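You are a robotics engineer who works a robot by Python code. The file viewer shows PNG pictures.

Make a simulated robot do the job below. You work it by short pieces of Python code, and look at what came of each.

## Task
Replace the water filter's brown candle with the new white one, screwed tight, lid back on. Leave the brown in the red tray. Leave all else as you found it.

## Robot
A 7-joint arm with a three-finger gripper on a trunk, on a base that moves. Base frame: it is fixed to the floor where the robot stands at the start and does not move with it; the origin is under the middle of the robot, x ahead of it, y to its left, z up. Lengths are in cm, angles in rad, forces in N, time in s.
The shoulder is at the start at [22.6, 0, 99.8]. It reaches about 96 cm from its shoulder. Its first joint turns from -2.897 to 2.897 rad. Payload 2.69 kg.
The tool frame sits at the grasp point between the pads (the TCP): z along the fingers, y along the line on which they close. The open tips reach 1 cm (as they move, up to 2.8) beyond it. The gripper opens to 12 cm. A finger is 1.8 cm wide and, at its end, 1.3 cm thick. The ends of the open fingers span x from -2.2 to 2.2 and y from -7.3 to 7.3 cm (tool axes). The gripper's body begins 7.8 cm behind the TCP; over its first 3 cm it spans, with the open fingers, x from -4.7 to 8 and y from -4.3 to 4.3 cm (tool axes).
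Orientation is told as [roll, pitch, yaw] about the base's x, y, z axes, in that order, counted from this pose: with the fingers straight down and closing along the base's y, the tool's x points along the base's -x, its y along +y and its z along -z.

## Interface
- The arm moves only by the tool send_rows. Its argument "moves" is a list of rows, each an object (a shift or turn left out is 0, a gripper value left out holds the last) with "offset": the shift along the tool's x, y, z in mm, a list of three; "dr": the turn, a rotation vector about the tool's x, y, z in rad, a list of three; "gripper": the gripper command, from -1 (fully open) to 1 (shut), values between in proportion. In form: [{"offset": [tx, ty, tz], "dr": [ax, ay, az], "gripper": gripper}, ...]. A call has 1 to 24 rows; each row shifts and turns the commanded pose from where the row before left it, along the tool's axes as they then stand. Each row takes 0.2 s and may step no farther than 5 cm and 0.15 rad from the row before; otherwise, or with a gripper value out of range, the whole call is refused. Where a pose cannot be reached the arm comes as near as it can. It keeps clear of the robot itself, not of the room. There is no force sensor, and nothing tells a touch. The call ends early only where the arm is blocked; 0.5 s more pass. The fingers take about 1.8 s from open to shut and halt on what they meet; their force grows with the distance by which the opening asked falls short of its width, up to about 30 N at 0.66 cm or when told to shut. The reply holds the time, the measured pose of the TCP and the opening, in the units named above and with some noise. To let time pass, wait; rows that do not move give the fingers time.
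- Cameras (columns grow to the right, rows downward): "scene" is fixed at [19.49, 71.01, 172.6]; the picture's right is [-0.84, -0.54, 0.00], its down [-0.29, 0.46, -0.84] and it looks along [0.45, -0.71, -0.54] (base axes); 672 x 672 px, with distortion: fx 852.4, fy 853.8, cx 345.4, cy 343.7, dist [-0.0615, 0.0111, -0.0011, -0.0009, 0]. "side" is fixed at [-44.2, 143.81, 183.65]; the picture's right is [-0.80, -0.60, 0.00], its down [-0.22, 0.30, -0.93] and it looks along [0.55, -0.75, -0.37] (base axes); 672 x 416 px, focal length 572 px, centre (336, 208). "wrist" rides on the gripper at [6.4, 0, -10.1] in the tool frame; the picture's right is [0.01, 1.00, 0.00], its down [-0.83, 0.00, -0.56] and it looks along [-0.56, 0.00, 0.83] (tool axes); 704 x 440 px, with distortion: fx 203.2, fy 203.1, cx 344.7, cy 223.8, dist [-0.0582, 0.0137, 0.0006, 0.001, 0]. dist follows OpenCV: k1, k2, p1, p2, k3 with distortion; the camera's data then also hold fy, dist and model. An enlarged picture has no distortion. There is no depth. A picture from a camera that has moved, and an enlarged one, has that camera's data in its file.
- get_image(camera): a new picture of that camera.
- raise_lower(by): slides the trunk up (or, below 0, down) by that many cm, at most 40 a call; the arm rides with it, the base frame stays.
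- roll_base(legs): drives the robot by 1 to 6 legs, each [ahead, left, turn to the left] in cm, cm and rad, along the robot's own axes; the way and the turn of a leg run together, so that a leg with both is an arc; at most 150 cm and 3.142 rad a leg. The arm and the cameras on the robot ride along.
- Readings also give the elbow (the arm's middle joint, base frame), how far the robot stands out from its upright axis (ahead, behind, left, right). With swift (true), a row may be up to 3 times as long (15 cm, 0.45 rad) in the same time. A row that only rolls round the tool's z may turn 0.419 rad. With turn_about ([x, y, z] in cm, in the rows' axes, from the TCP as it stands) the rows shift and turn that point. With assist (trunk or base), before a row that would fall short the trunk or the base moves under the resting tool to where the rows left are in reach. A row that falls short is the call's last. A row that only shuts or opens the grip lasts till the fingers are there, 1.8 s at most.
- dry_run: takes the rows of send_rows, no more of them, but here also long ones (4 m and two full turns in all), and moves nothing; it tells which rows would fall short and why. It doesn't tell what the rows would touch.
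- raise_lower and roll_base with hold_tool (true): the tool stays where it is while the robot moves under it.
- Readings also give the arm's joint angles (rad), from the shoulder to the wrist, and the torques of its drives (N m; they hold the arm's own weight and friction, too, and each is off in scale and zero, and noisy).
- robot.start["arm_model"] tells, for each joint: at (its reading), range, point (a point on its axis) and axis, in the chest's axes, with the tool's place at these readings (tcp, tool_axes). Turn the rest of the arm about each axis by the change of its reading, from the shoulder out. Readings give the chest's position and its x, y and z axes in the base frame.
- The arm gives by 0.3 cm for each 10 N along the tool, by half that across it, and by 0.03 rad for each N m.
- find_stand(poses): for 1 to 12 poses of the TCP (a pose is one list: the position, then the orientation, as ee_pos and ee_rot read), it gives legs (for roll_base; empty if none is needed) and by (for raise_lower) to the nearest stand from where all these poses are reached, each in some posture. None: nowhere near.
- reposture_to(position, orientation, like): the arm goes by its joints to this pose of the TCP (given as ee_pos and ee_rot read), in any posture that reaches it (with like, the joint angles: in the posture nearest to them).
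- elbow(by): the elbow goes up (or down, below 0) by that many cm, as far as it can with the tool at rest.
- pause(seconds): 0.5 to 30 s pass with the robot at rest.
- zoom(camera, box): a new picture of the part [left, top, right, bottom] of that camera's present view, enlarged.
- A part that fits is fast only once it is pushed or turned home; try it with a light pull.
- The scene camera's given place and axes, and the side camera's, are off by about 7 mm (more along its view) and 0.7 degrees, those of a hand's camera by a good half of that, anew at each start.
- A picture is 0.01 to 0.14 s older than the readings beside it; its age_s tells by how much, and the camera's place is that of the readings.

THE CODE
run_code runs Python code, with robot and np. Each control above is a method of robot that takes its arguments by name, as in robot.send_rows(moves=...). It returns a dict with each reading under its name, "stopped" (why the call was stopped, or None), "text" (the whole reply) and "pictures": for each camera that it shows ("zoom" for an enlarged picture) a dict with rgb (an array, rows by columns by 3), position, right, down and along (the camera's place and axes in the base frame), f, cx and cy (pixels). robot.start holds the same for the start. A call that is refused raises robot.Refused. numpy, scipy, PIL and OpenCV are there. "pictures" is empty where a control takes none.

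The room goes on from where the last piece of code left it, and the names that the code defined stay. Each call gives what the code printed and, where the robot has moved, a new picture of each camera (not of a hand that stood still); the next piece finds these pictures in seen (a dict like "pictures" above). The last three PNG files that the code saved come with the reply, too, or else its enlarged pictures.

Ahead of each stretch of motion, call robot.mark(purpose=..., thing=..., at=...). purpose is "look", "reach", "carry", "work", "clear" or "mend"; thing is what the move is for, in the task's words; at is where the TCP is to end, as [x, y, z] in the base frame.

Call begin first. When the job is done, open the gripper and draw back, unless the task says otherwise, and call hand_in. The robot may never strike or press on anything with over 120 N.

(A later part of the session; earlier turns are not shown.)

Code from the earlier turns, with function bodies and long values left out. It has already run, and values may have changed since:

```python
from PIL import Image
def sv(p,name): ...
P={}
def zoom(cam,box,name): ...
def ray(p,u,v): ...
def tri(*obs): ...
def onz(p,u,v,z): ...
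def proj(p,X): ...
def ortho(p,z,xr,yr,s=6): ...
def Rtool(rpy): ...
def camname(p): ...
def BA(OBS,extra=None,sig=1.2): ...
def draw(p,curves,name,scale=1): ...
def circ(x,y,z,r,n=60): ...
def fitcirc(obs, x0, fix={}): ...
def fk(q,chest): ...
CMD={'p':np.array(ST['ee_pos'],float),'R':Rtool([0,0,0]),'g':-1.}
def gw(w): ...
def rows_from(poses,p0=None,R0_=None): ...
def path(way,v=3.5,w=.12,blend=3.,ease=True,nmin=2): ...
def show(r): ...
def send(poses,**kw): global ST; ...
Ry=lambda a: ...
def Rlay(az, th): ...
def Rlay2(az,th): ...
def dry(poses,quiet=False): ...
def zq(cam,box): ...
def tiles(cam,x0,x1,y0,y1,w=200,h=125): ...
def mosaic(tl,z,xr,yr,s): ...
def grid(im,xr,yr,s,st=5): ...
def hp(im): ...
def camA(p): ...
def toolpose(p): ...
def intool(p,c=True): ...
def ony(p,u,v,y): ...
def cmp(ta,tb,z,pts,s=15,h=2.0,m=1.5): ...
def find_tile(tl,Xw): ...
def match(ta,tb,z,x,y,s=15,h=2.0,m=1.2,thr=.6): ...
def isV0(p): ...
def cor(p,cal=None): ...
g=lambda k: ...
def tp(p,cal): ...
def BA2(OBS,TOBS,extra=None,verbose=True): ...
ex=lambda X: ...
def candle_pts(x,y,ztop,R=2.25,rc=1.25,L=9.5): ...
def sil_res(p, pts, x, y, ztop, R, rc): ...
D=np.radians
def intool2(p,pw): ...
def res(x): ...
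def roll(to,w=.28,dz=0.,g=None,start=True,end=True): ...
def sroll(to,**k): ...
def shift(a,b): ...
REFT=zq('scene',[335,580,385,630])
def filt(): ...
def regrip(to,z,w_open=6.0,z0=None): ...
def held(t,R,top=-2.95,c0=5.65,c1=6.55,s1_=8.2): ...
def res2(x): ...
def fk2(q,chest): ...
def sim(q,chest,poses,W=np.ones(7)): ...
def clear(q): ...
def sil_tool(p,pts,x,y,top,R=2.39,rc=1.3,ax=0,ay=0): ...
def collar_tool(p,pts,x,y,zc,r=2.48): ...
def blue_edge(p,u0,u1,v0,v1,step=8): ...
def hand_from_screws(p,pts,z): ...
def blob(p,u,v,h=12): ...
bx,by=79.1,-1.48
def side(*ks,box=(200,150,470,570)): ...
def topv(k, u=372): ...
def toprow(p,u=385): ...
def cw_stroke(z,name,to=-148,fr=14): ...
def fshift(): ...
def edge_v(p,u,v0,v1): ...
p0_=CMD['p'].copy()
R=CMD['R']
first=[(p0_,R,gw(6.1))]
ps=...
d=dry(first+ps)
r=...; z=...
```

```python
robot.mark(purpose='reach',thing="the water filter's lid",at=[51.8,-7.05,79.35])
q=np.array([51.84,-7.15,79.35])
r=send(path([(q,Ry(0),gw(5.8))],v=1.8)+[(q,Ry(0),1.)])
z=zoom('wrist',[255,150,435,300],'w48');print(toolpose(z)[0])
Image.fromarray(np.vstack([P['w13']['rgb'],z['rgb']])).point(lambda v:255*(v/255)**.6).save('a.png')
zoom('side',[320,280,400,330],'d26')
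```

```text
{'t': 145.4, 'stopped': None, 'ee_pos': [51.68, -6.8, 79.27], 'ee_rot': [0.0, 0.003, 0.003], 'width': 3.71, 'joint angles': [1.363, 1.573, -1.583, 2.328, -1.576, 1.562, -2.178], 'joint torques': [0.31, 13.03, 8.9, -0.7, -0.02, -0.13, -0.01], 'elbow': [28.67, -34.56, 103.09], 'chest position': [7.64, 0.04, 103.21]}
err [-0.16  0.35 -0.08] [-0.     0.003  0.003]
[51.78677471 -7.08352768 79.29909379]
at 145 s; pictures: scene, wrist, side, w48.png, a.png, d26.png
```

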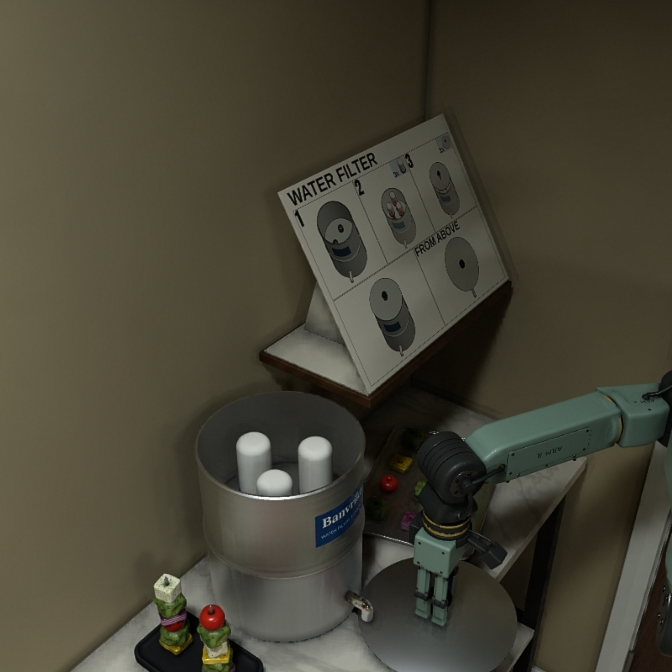

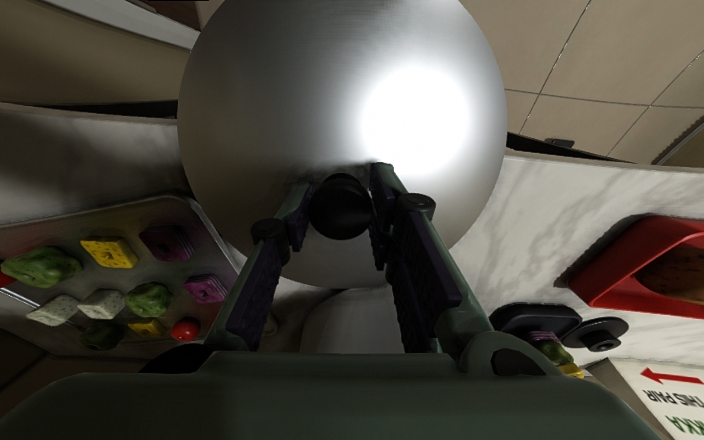

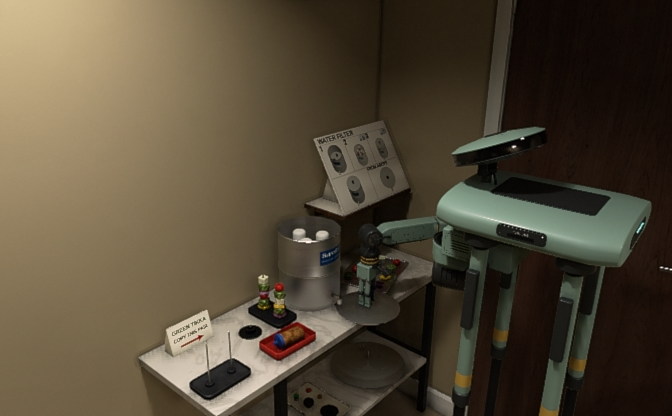

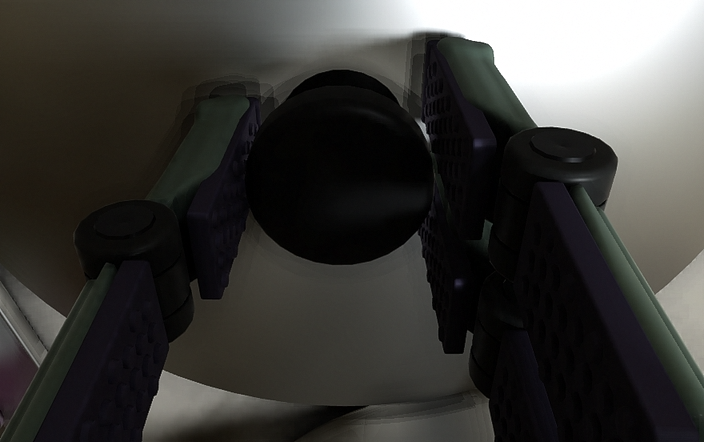

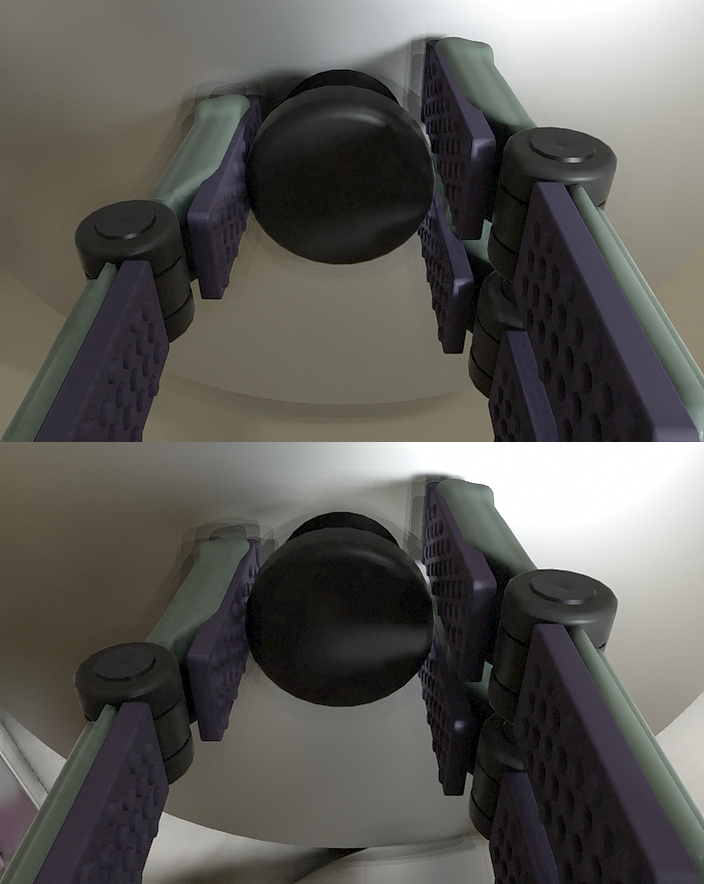

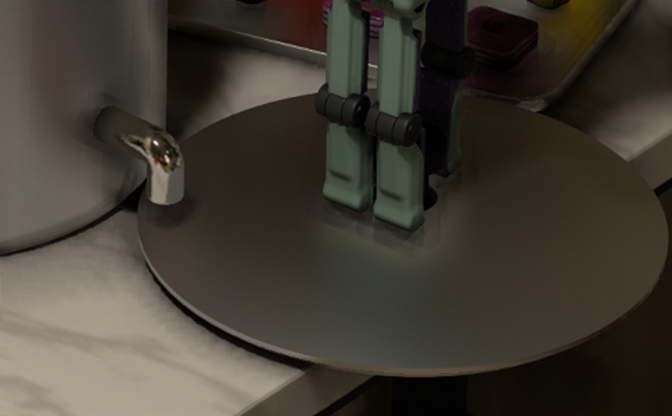

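```python
out=[(np.array(q,float),Ry(0),None) for q in [(51.7,-7.1,79.75),(50.9,-7.05,79.85),(49.6,-7,79.9),(48.5,-6.95,80.05),(48.1,-6.9,80.6)]]
keep=dict(CMD);CMD['p']=out[-1][0]
ps=path([((48.1,-6.8,98),None,None),((49.2,-4.2,110.3),None,None),((67,0.3,110.7),None,None),((74.1,-1.1,110.3),None,None)],v=3.7,blend=4)
CMD.update(keep)
ps=out+ps
for p,_,_ in ps: print(p.round(1),round(np.hypot(p[0]-74.1,p[1]+1.1),1),end=' | ')
print(len(ps))
d=dry(ps[:24])
if 'would fall short' not in d:
    robot.mark(purpose='carry',thing="the water filter's lid",at=[74.1,-1.1,106.4])
    r=send(ps)
    z=zoom('wrist',[255,150,435,300],'w49');print(toolpose(z)[0])
    zoom('side',[270,200,350,260],'d27');zoom('scene',[185,360,385,560],'s42')
    Image.fromarray(np.hstack([P['s8']['rgb'],P['s42']['rgb']])).save('a.png')
    Image.fromarray(np.hstack([P['d10']['rgb'],P['d27']['rgb']])).save('b.png')
```

```text
[51.7 -7.1 79.8] 23.2 | [50.9 -7.  79.8] 24.0 | [49.6 -7.  79.9] 25.2 | [48.5 -7.  80. ] 26.3 | [48.1 -6.9 80.6] 26.6 | [48.1 -6.9 81.8] 26.6 | [48.1 -6.9 84.4] 26.6 | [48.1 -6.9 87.9] 26.6 | [48.1 -6.8 91.4] 26.6 | [48.1 -6.8 94.9] 26.6 | [48.2 -6.6 98.3] 26.5 | [ 48.4  -6.  101.7] 26.1 | [ 48.7  -5.3 105.1] 25.7 | [ 49.3  -4.6 108.2] 25.1 | [ 51.1  -3.8 110. ] 23.2 | [ 54.1  -3.  110.4] 20.0 | [ 57.5  -2.1 110.5] 16.6 | [ 60.9  -1.2 110.6] 13.2 | [ 64.3  -0.4 110.6] 9.8 | [ 6.770e+01 -1.000e-01  1.106e+02] 6.5 | [ 71.   -0.5 110.5] 3.1 | [ 73.1  -0.9 110.4] 1.0 | [ 74.1  -1.1 110.3] 0.0 | 23
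every row is in reach
{'t': 150.5, 'stopped': None, 'ee_pos': [74.19, -1.03, 110.26], 'ee_rot': [-0.002, 0.004, -0.003], 'width': 3.71, 'joint angles': [0.668, 2.044, -1.377, 1.148, -1.192, 1.923, -2.545], 'joint torques': [0.24, 20.65, 9.21, -3.35, -0.04, -0.21, 0.03], 'elbow': [44.77, -17.11, 120.04], 'chest position': [7.66, 0.03, 103.2]}
err [ 0.09  0.07 -0.04] [-0.002  0.004 -0.003]
[ 74.12493429  -1.02465982 110.25172707]
at 150 s; pictures: scene, wrist, side, s42.png, a.png, b.png
```

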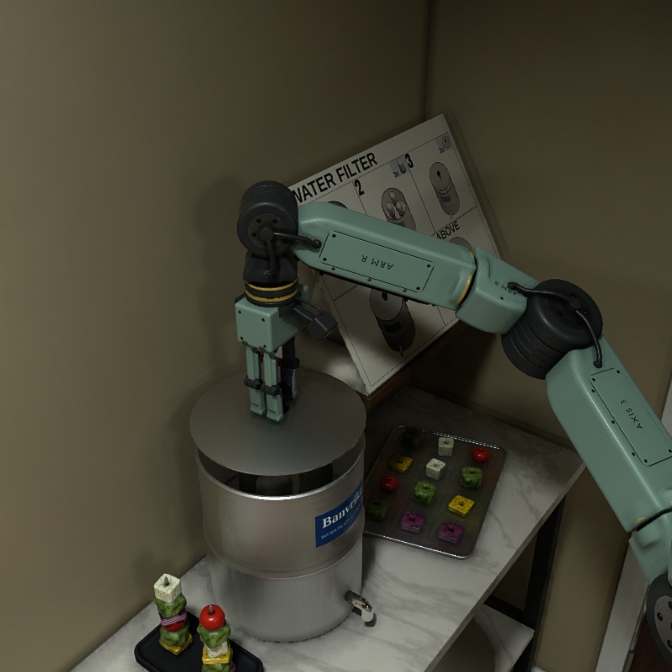

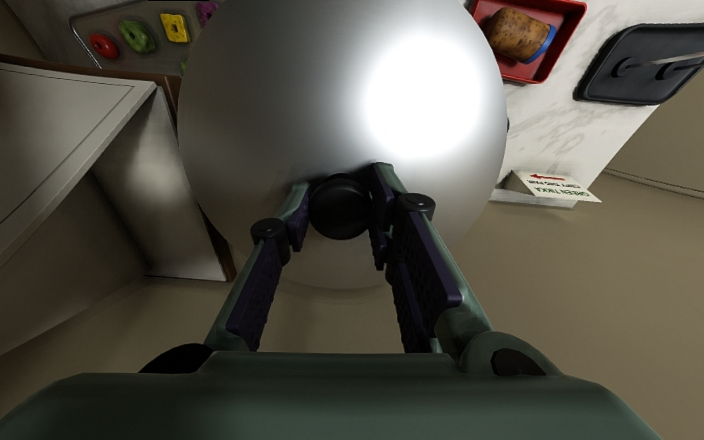

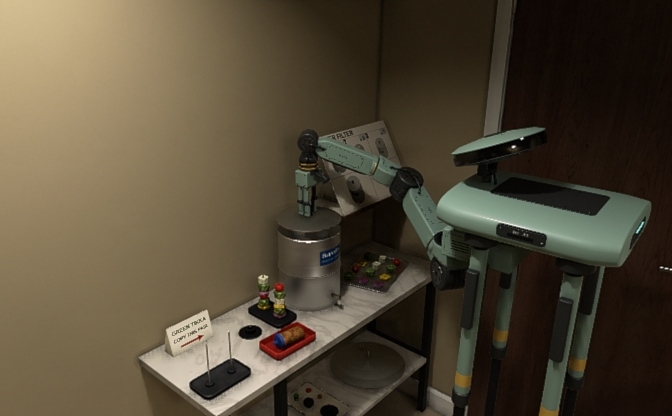

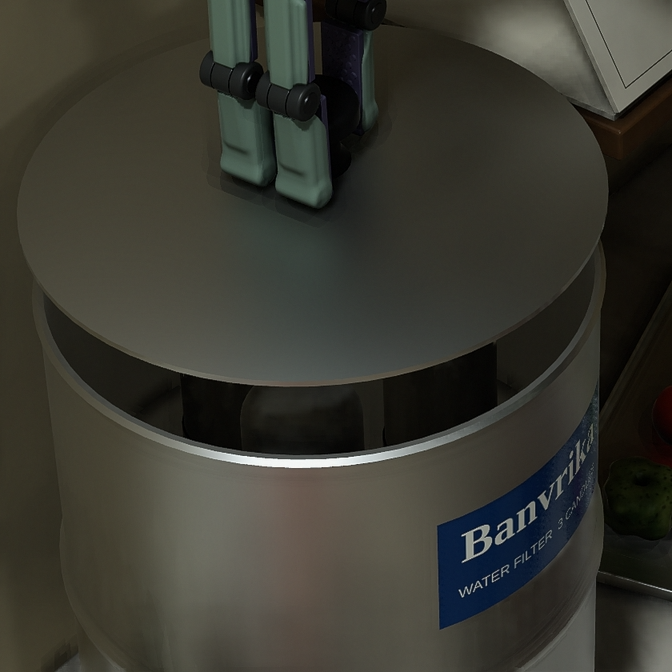

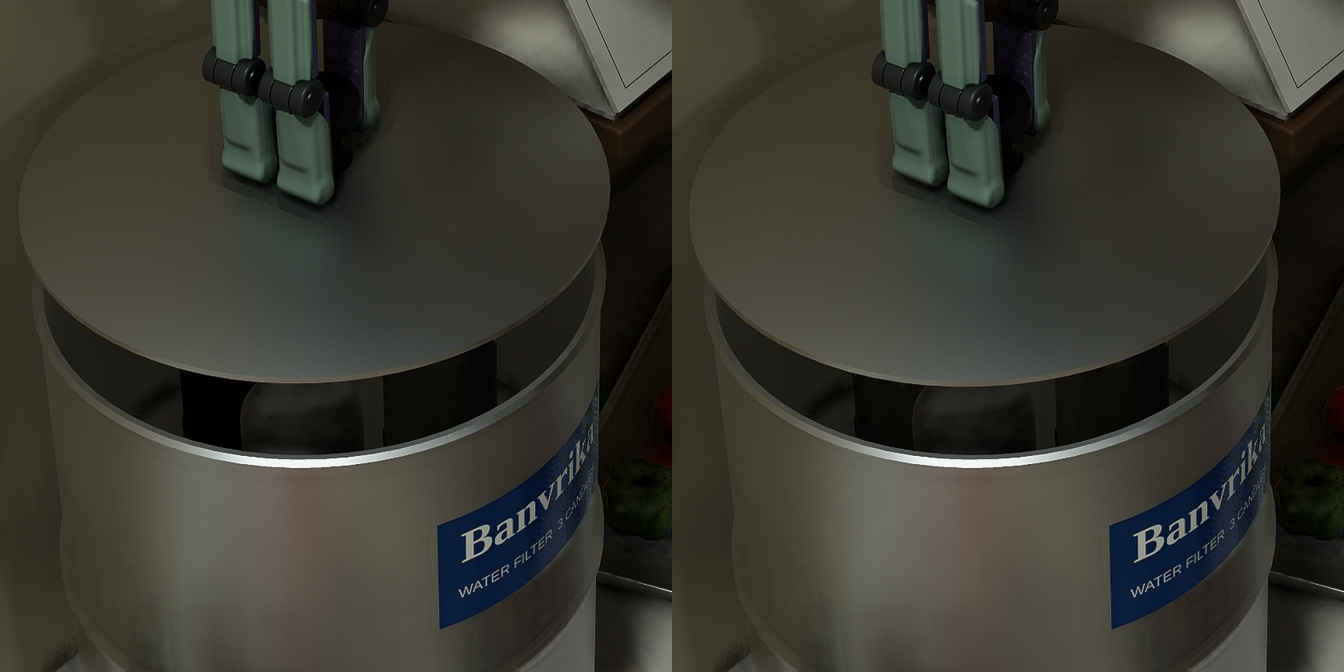

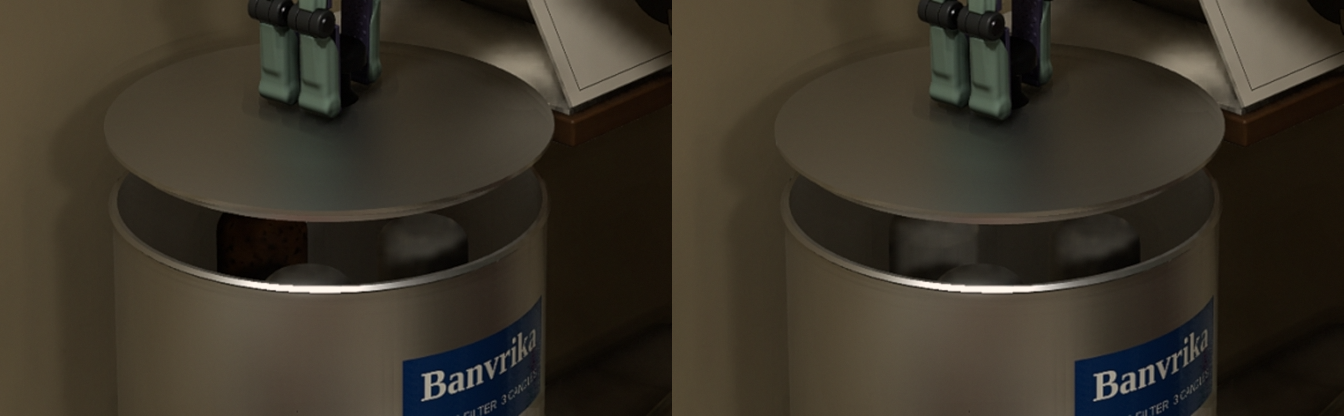

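```python
robot.mark(purpose='carry',thing="the water filter's lid",at=[74.1,-1.15,106.3])
r=send([(np.array([74.05,-1.22,z]),Ry(0),None) for z in (109.9,109.1,108.2,107.5,107.0,106.6,106.3,106.1)])
z=zoom('wrist',[255,150,435,300],'w50');print(toolpose(z)[0]);filt()
zoom('scene',[185,380,385,580],'s43')
Image.fromarray(np.hstack([P['s6']['rgb'],P['s43']['rgb']])).save('a.png')
```

```text
{'t': 152.2, 'stopped': None, 'ee_pos': [74.17, -1.08, 106.39], 'ee_rot': [-0.002, 0.004, -0.001], 'width': 3.71, 'joint angles': [0.707, 1.99, -1.389, 1.248, -1.213, 1.862, -2.51], 'joint torques': [-0.03, 17.04, 7.24, -2.55, 0.12, 0.02, 0.05], 'elbow': [44.76, -18.53, 118.43], 'chest position': [7.63, 0.04, 103.22]}
err [0.12 0.14 0.29] [-0.002  0.004 -0.001]
[ 74.07438293  -1.245697   106.38135554]
filter shift px (label, tap): [0.5 0.5] [0.4 0.5]
at 152 s; pictures: scene, wrist, side, w50.png, s43.png, a.png
```

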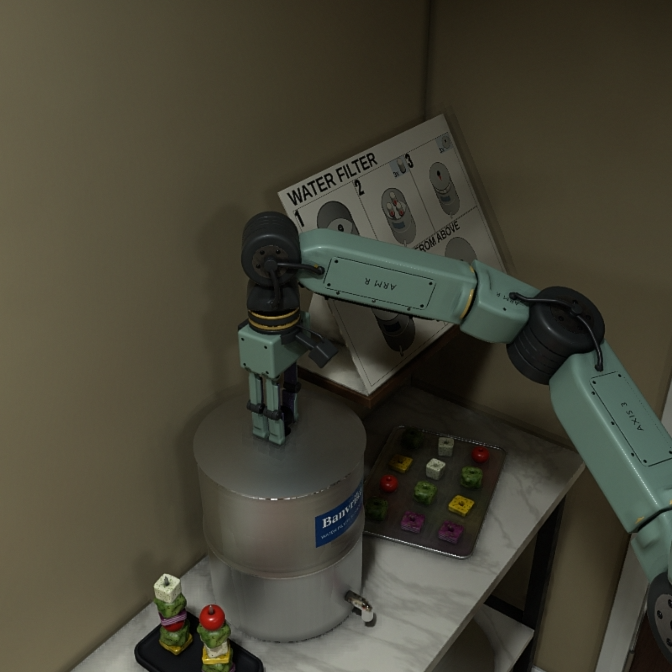

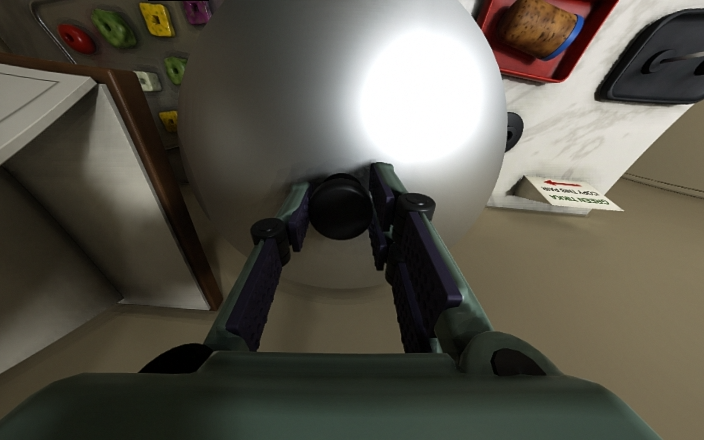

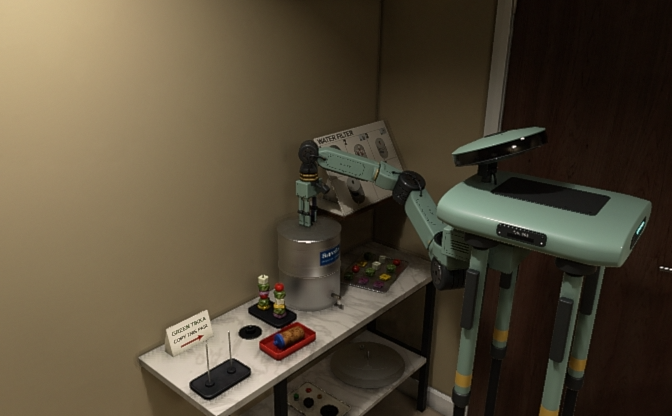

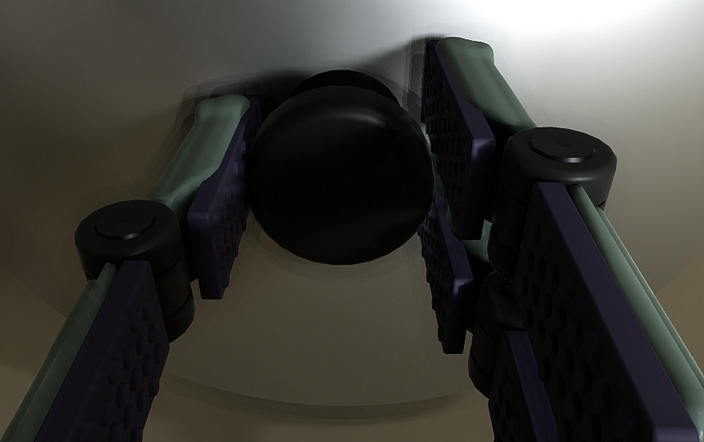

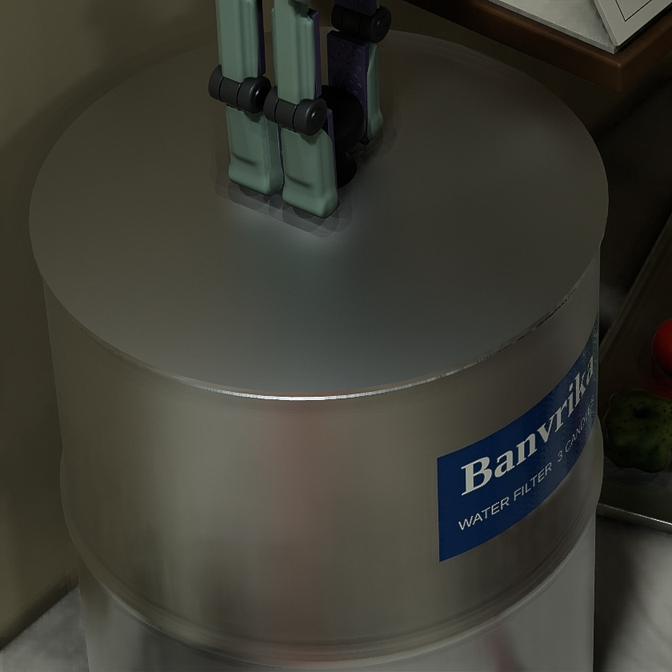

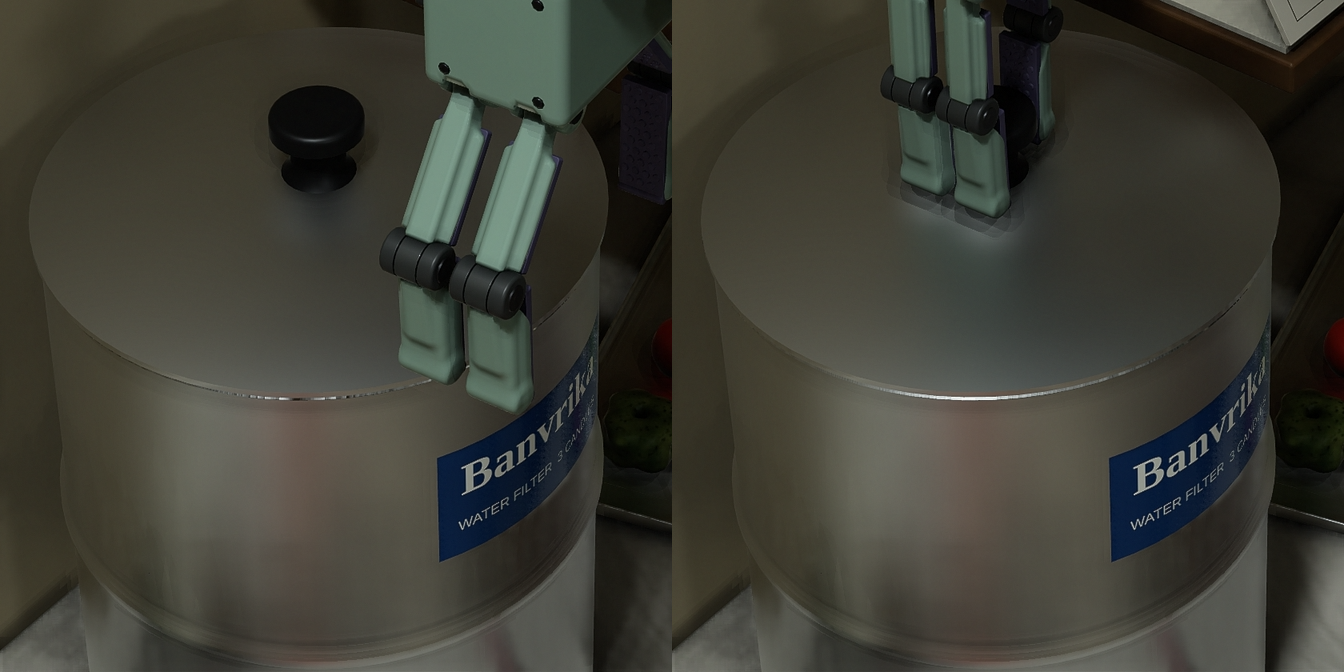

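```python
robot.mark(purpose='clear',thing="the water filter's lid",at=[56,7,112.5])
first=[(np.array([74.05,-1.22,106.25]),Ry(0),gw(4.4)),(np.array([74.05,-1.22,106.3]),Ry(0),gw(6.2)),(np.array([74.05,-1.22,106.3]),Ry(0),gw(6.4))]
keep=dict(CMD);CMD['p']=first[-1][0];CMD['g']=gw(6.4)
ps=path([((73.8,-1.1,111.5),None,gw(7.5)),((56,7,112.5),None,-1.)],v=3.2,blend=2.5);CMD.update(keep)
d=dry(first+ps)
if 'would fall short' not in d:
    r=send(first+ps);filt()
    zoom('scene',[185,380,385,580],'s44');zoom('side',[190,200,370,380],'d28')
    Image.fromarray(np.hstack([P['s6']['rgb'],P['s44']['rgb']])).save('a.png')
    Image.fromarray(np.vstack([P['d2']['rgb'],P['d28']['rgb']])).save('b.png')
    k=zq('scene',[255,395,305,445]);print('knob shift px (about 100 px/cm)',np.round(np.array(shift(P['s5'],k)[0])-.5,1))
```

```text
every row is in reach
{'t': 155.7, 'stopped': None, 'ee_pos': [56.22, 7.17, 112.57], 'ee_rot': [-0.002, -0.003, -0.003], 'width': 12.0, 'joint angles': [0.901, 2.098, -1.066, 1.773, -0.922, 1.885, -2.025], 'joint torques': [0.04, 12.93, 7.9, -5.63, 0.09, -0.02, 0.05], 'elbow': [38.75, -21.69, 123.0], 'chest position': [7.62, 0.0, 103.41]}
err [0.22 0.17 0.07] [-0.002 -0.003 -0.003]
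filter shift px (label, tap): [0.5 0.5] [0.4 0.5]
knob shift px (about 100 px/cm) [ 0.4 -2.4]
at 156 s; pictures: scene, wrist, side, d28.png, a.png, b.png
```

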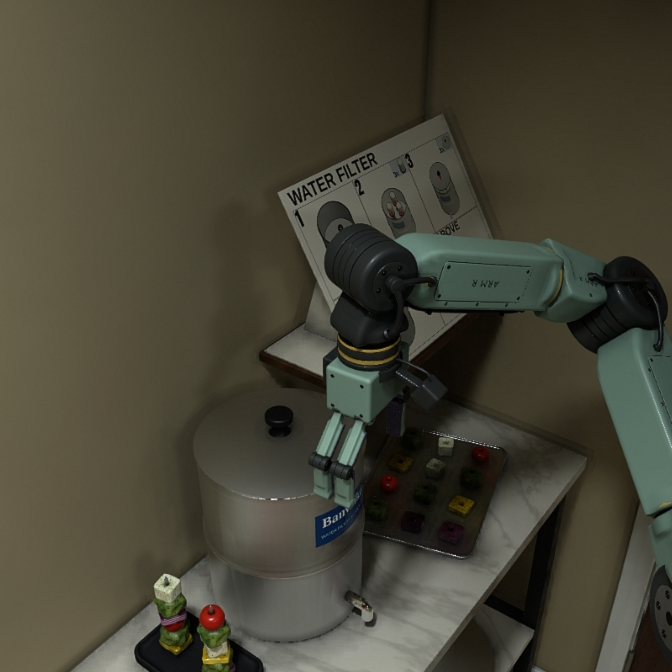

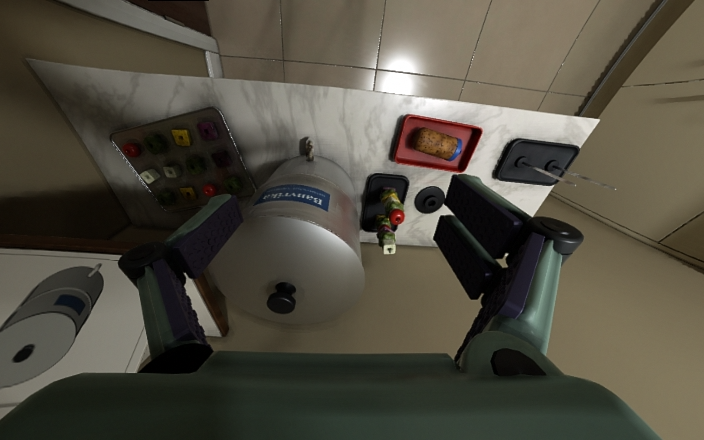

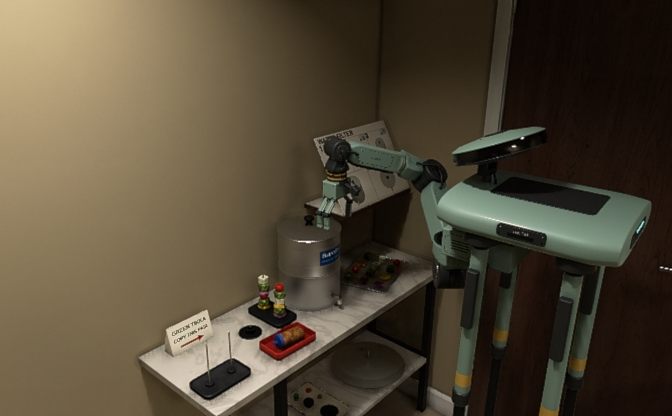

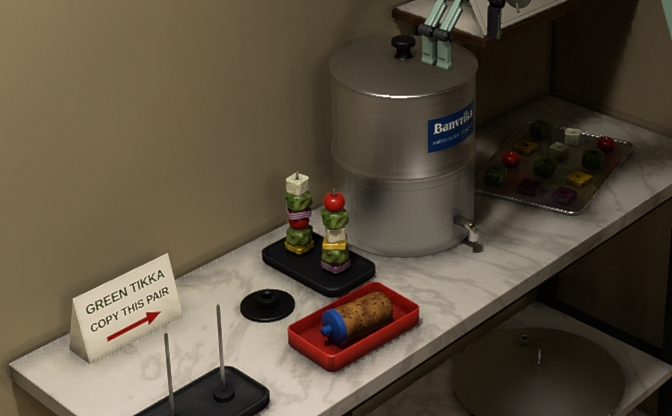

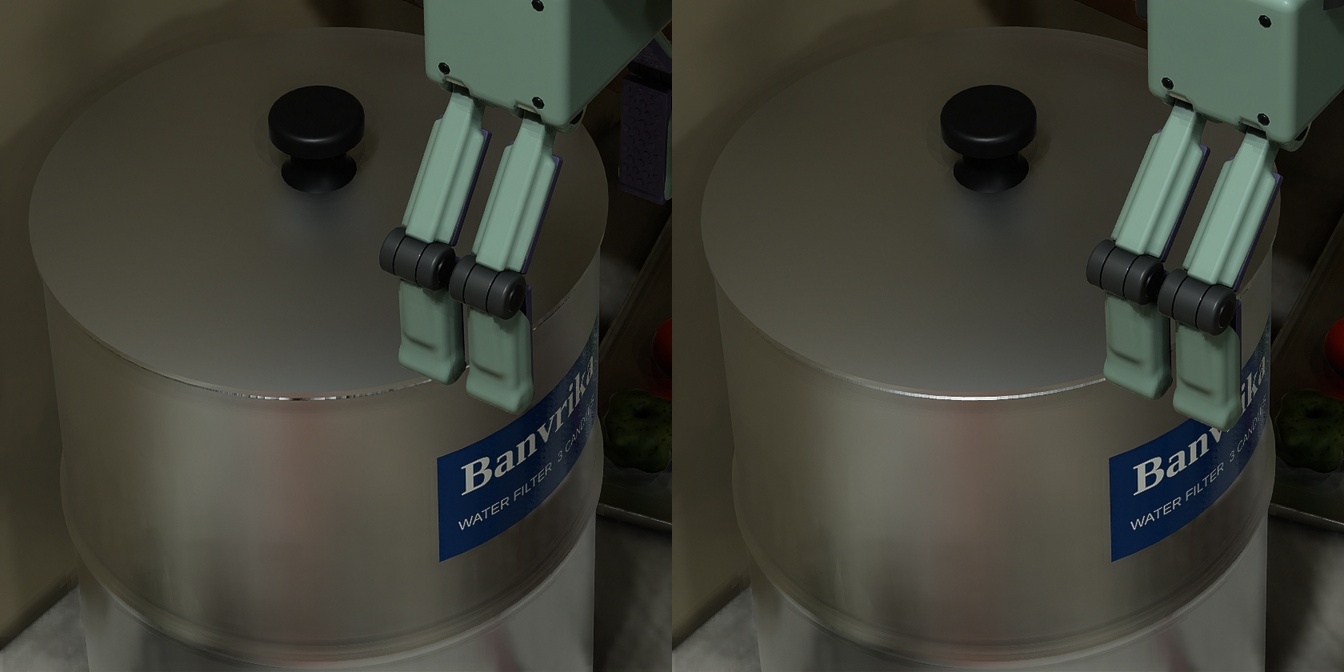

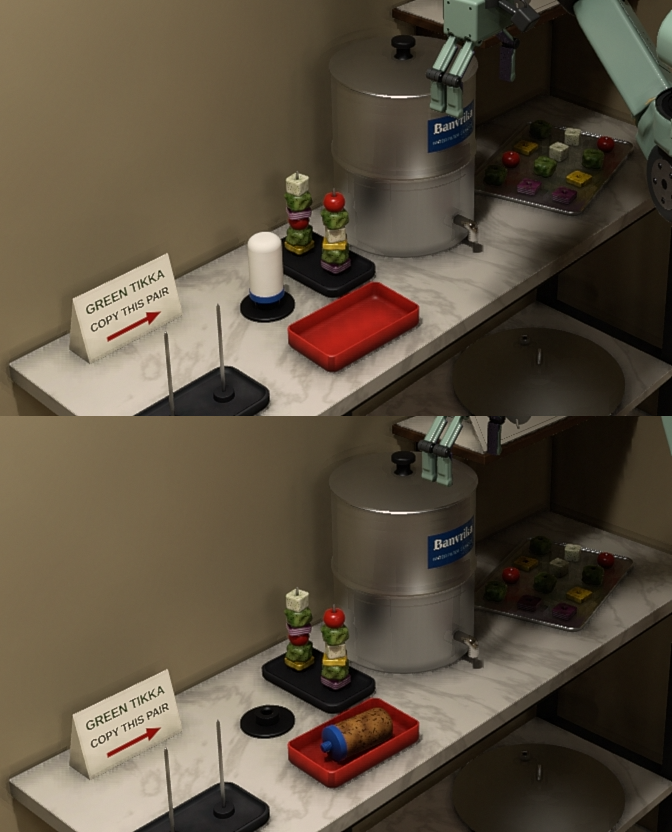

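Request:
hand_in()

```text
Handed in.
```

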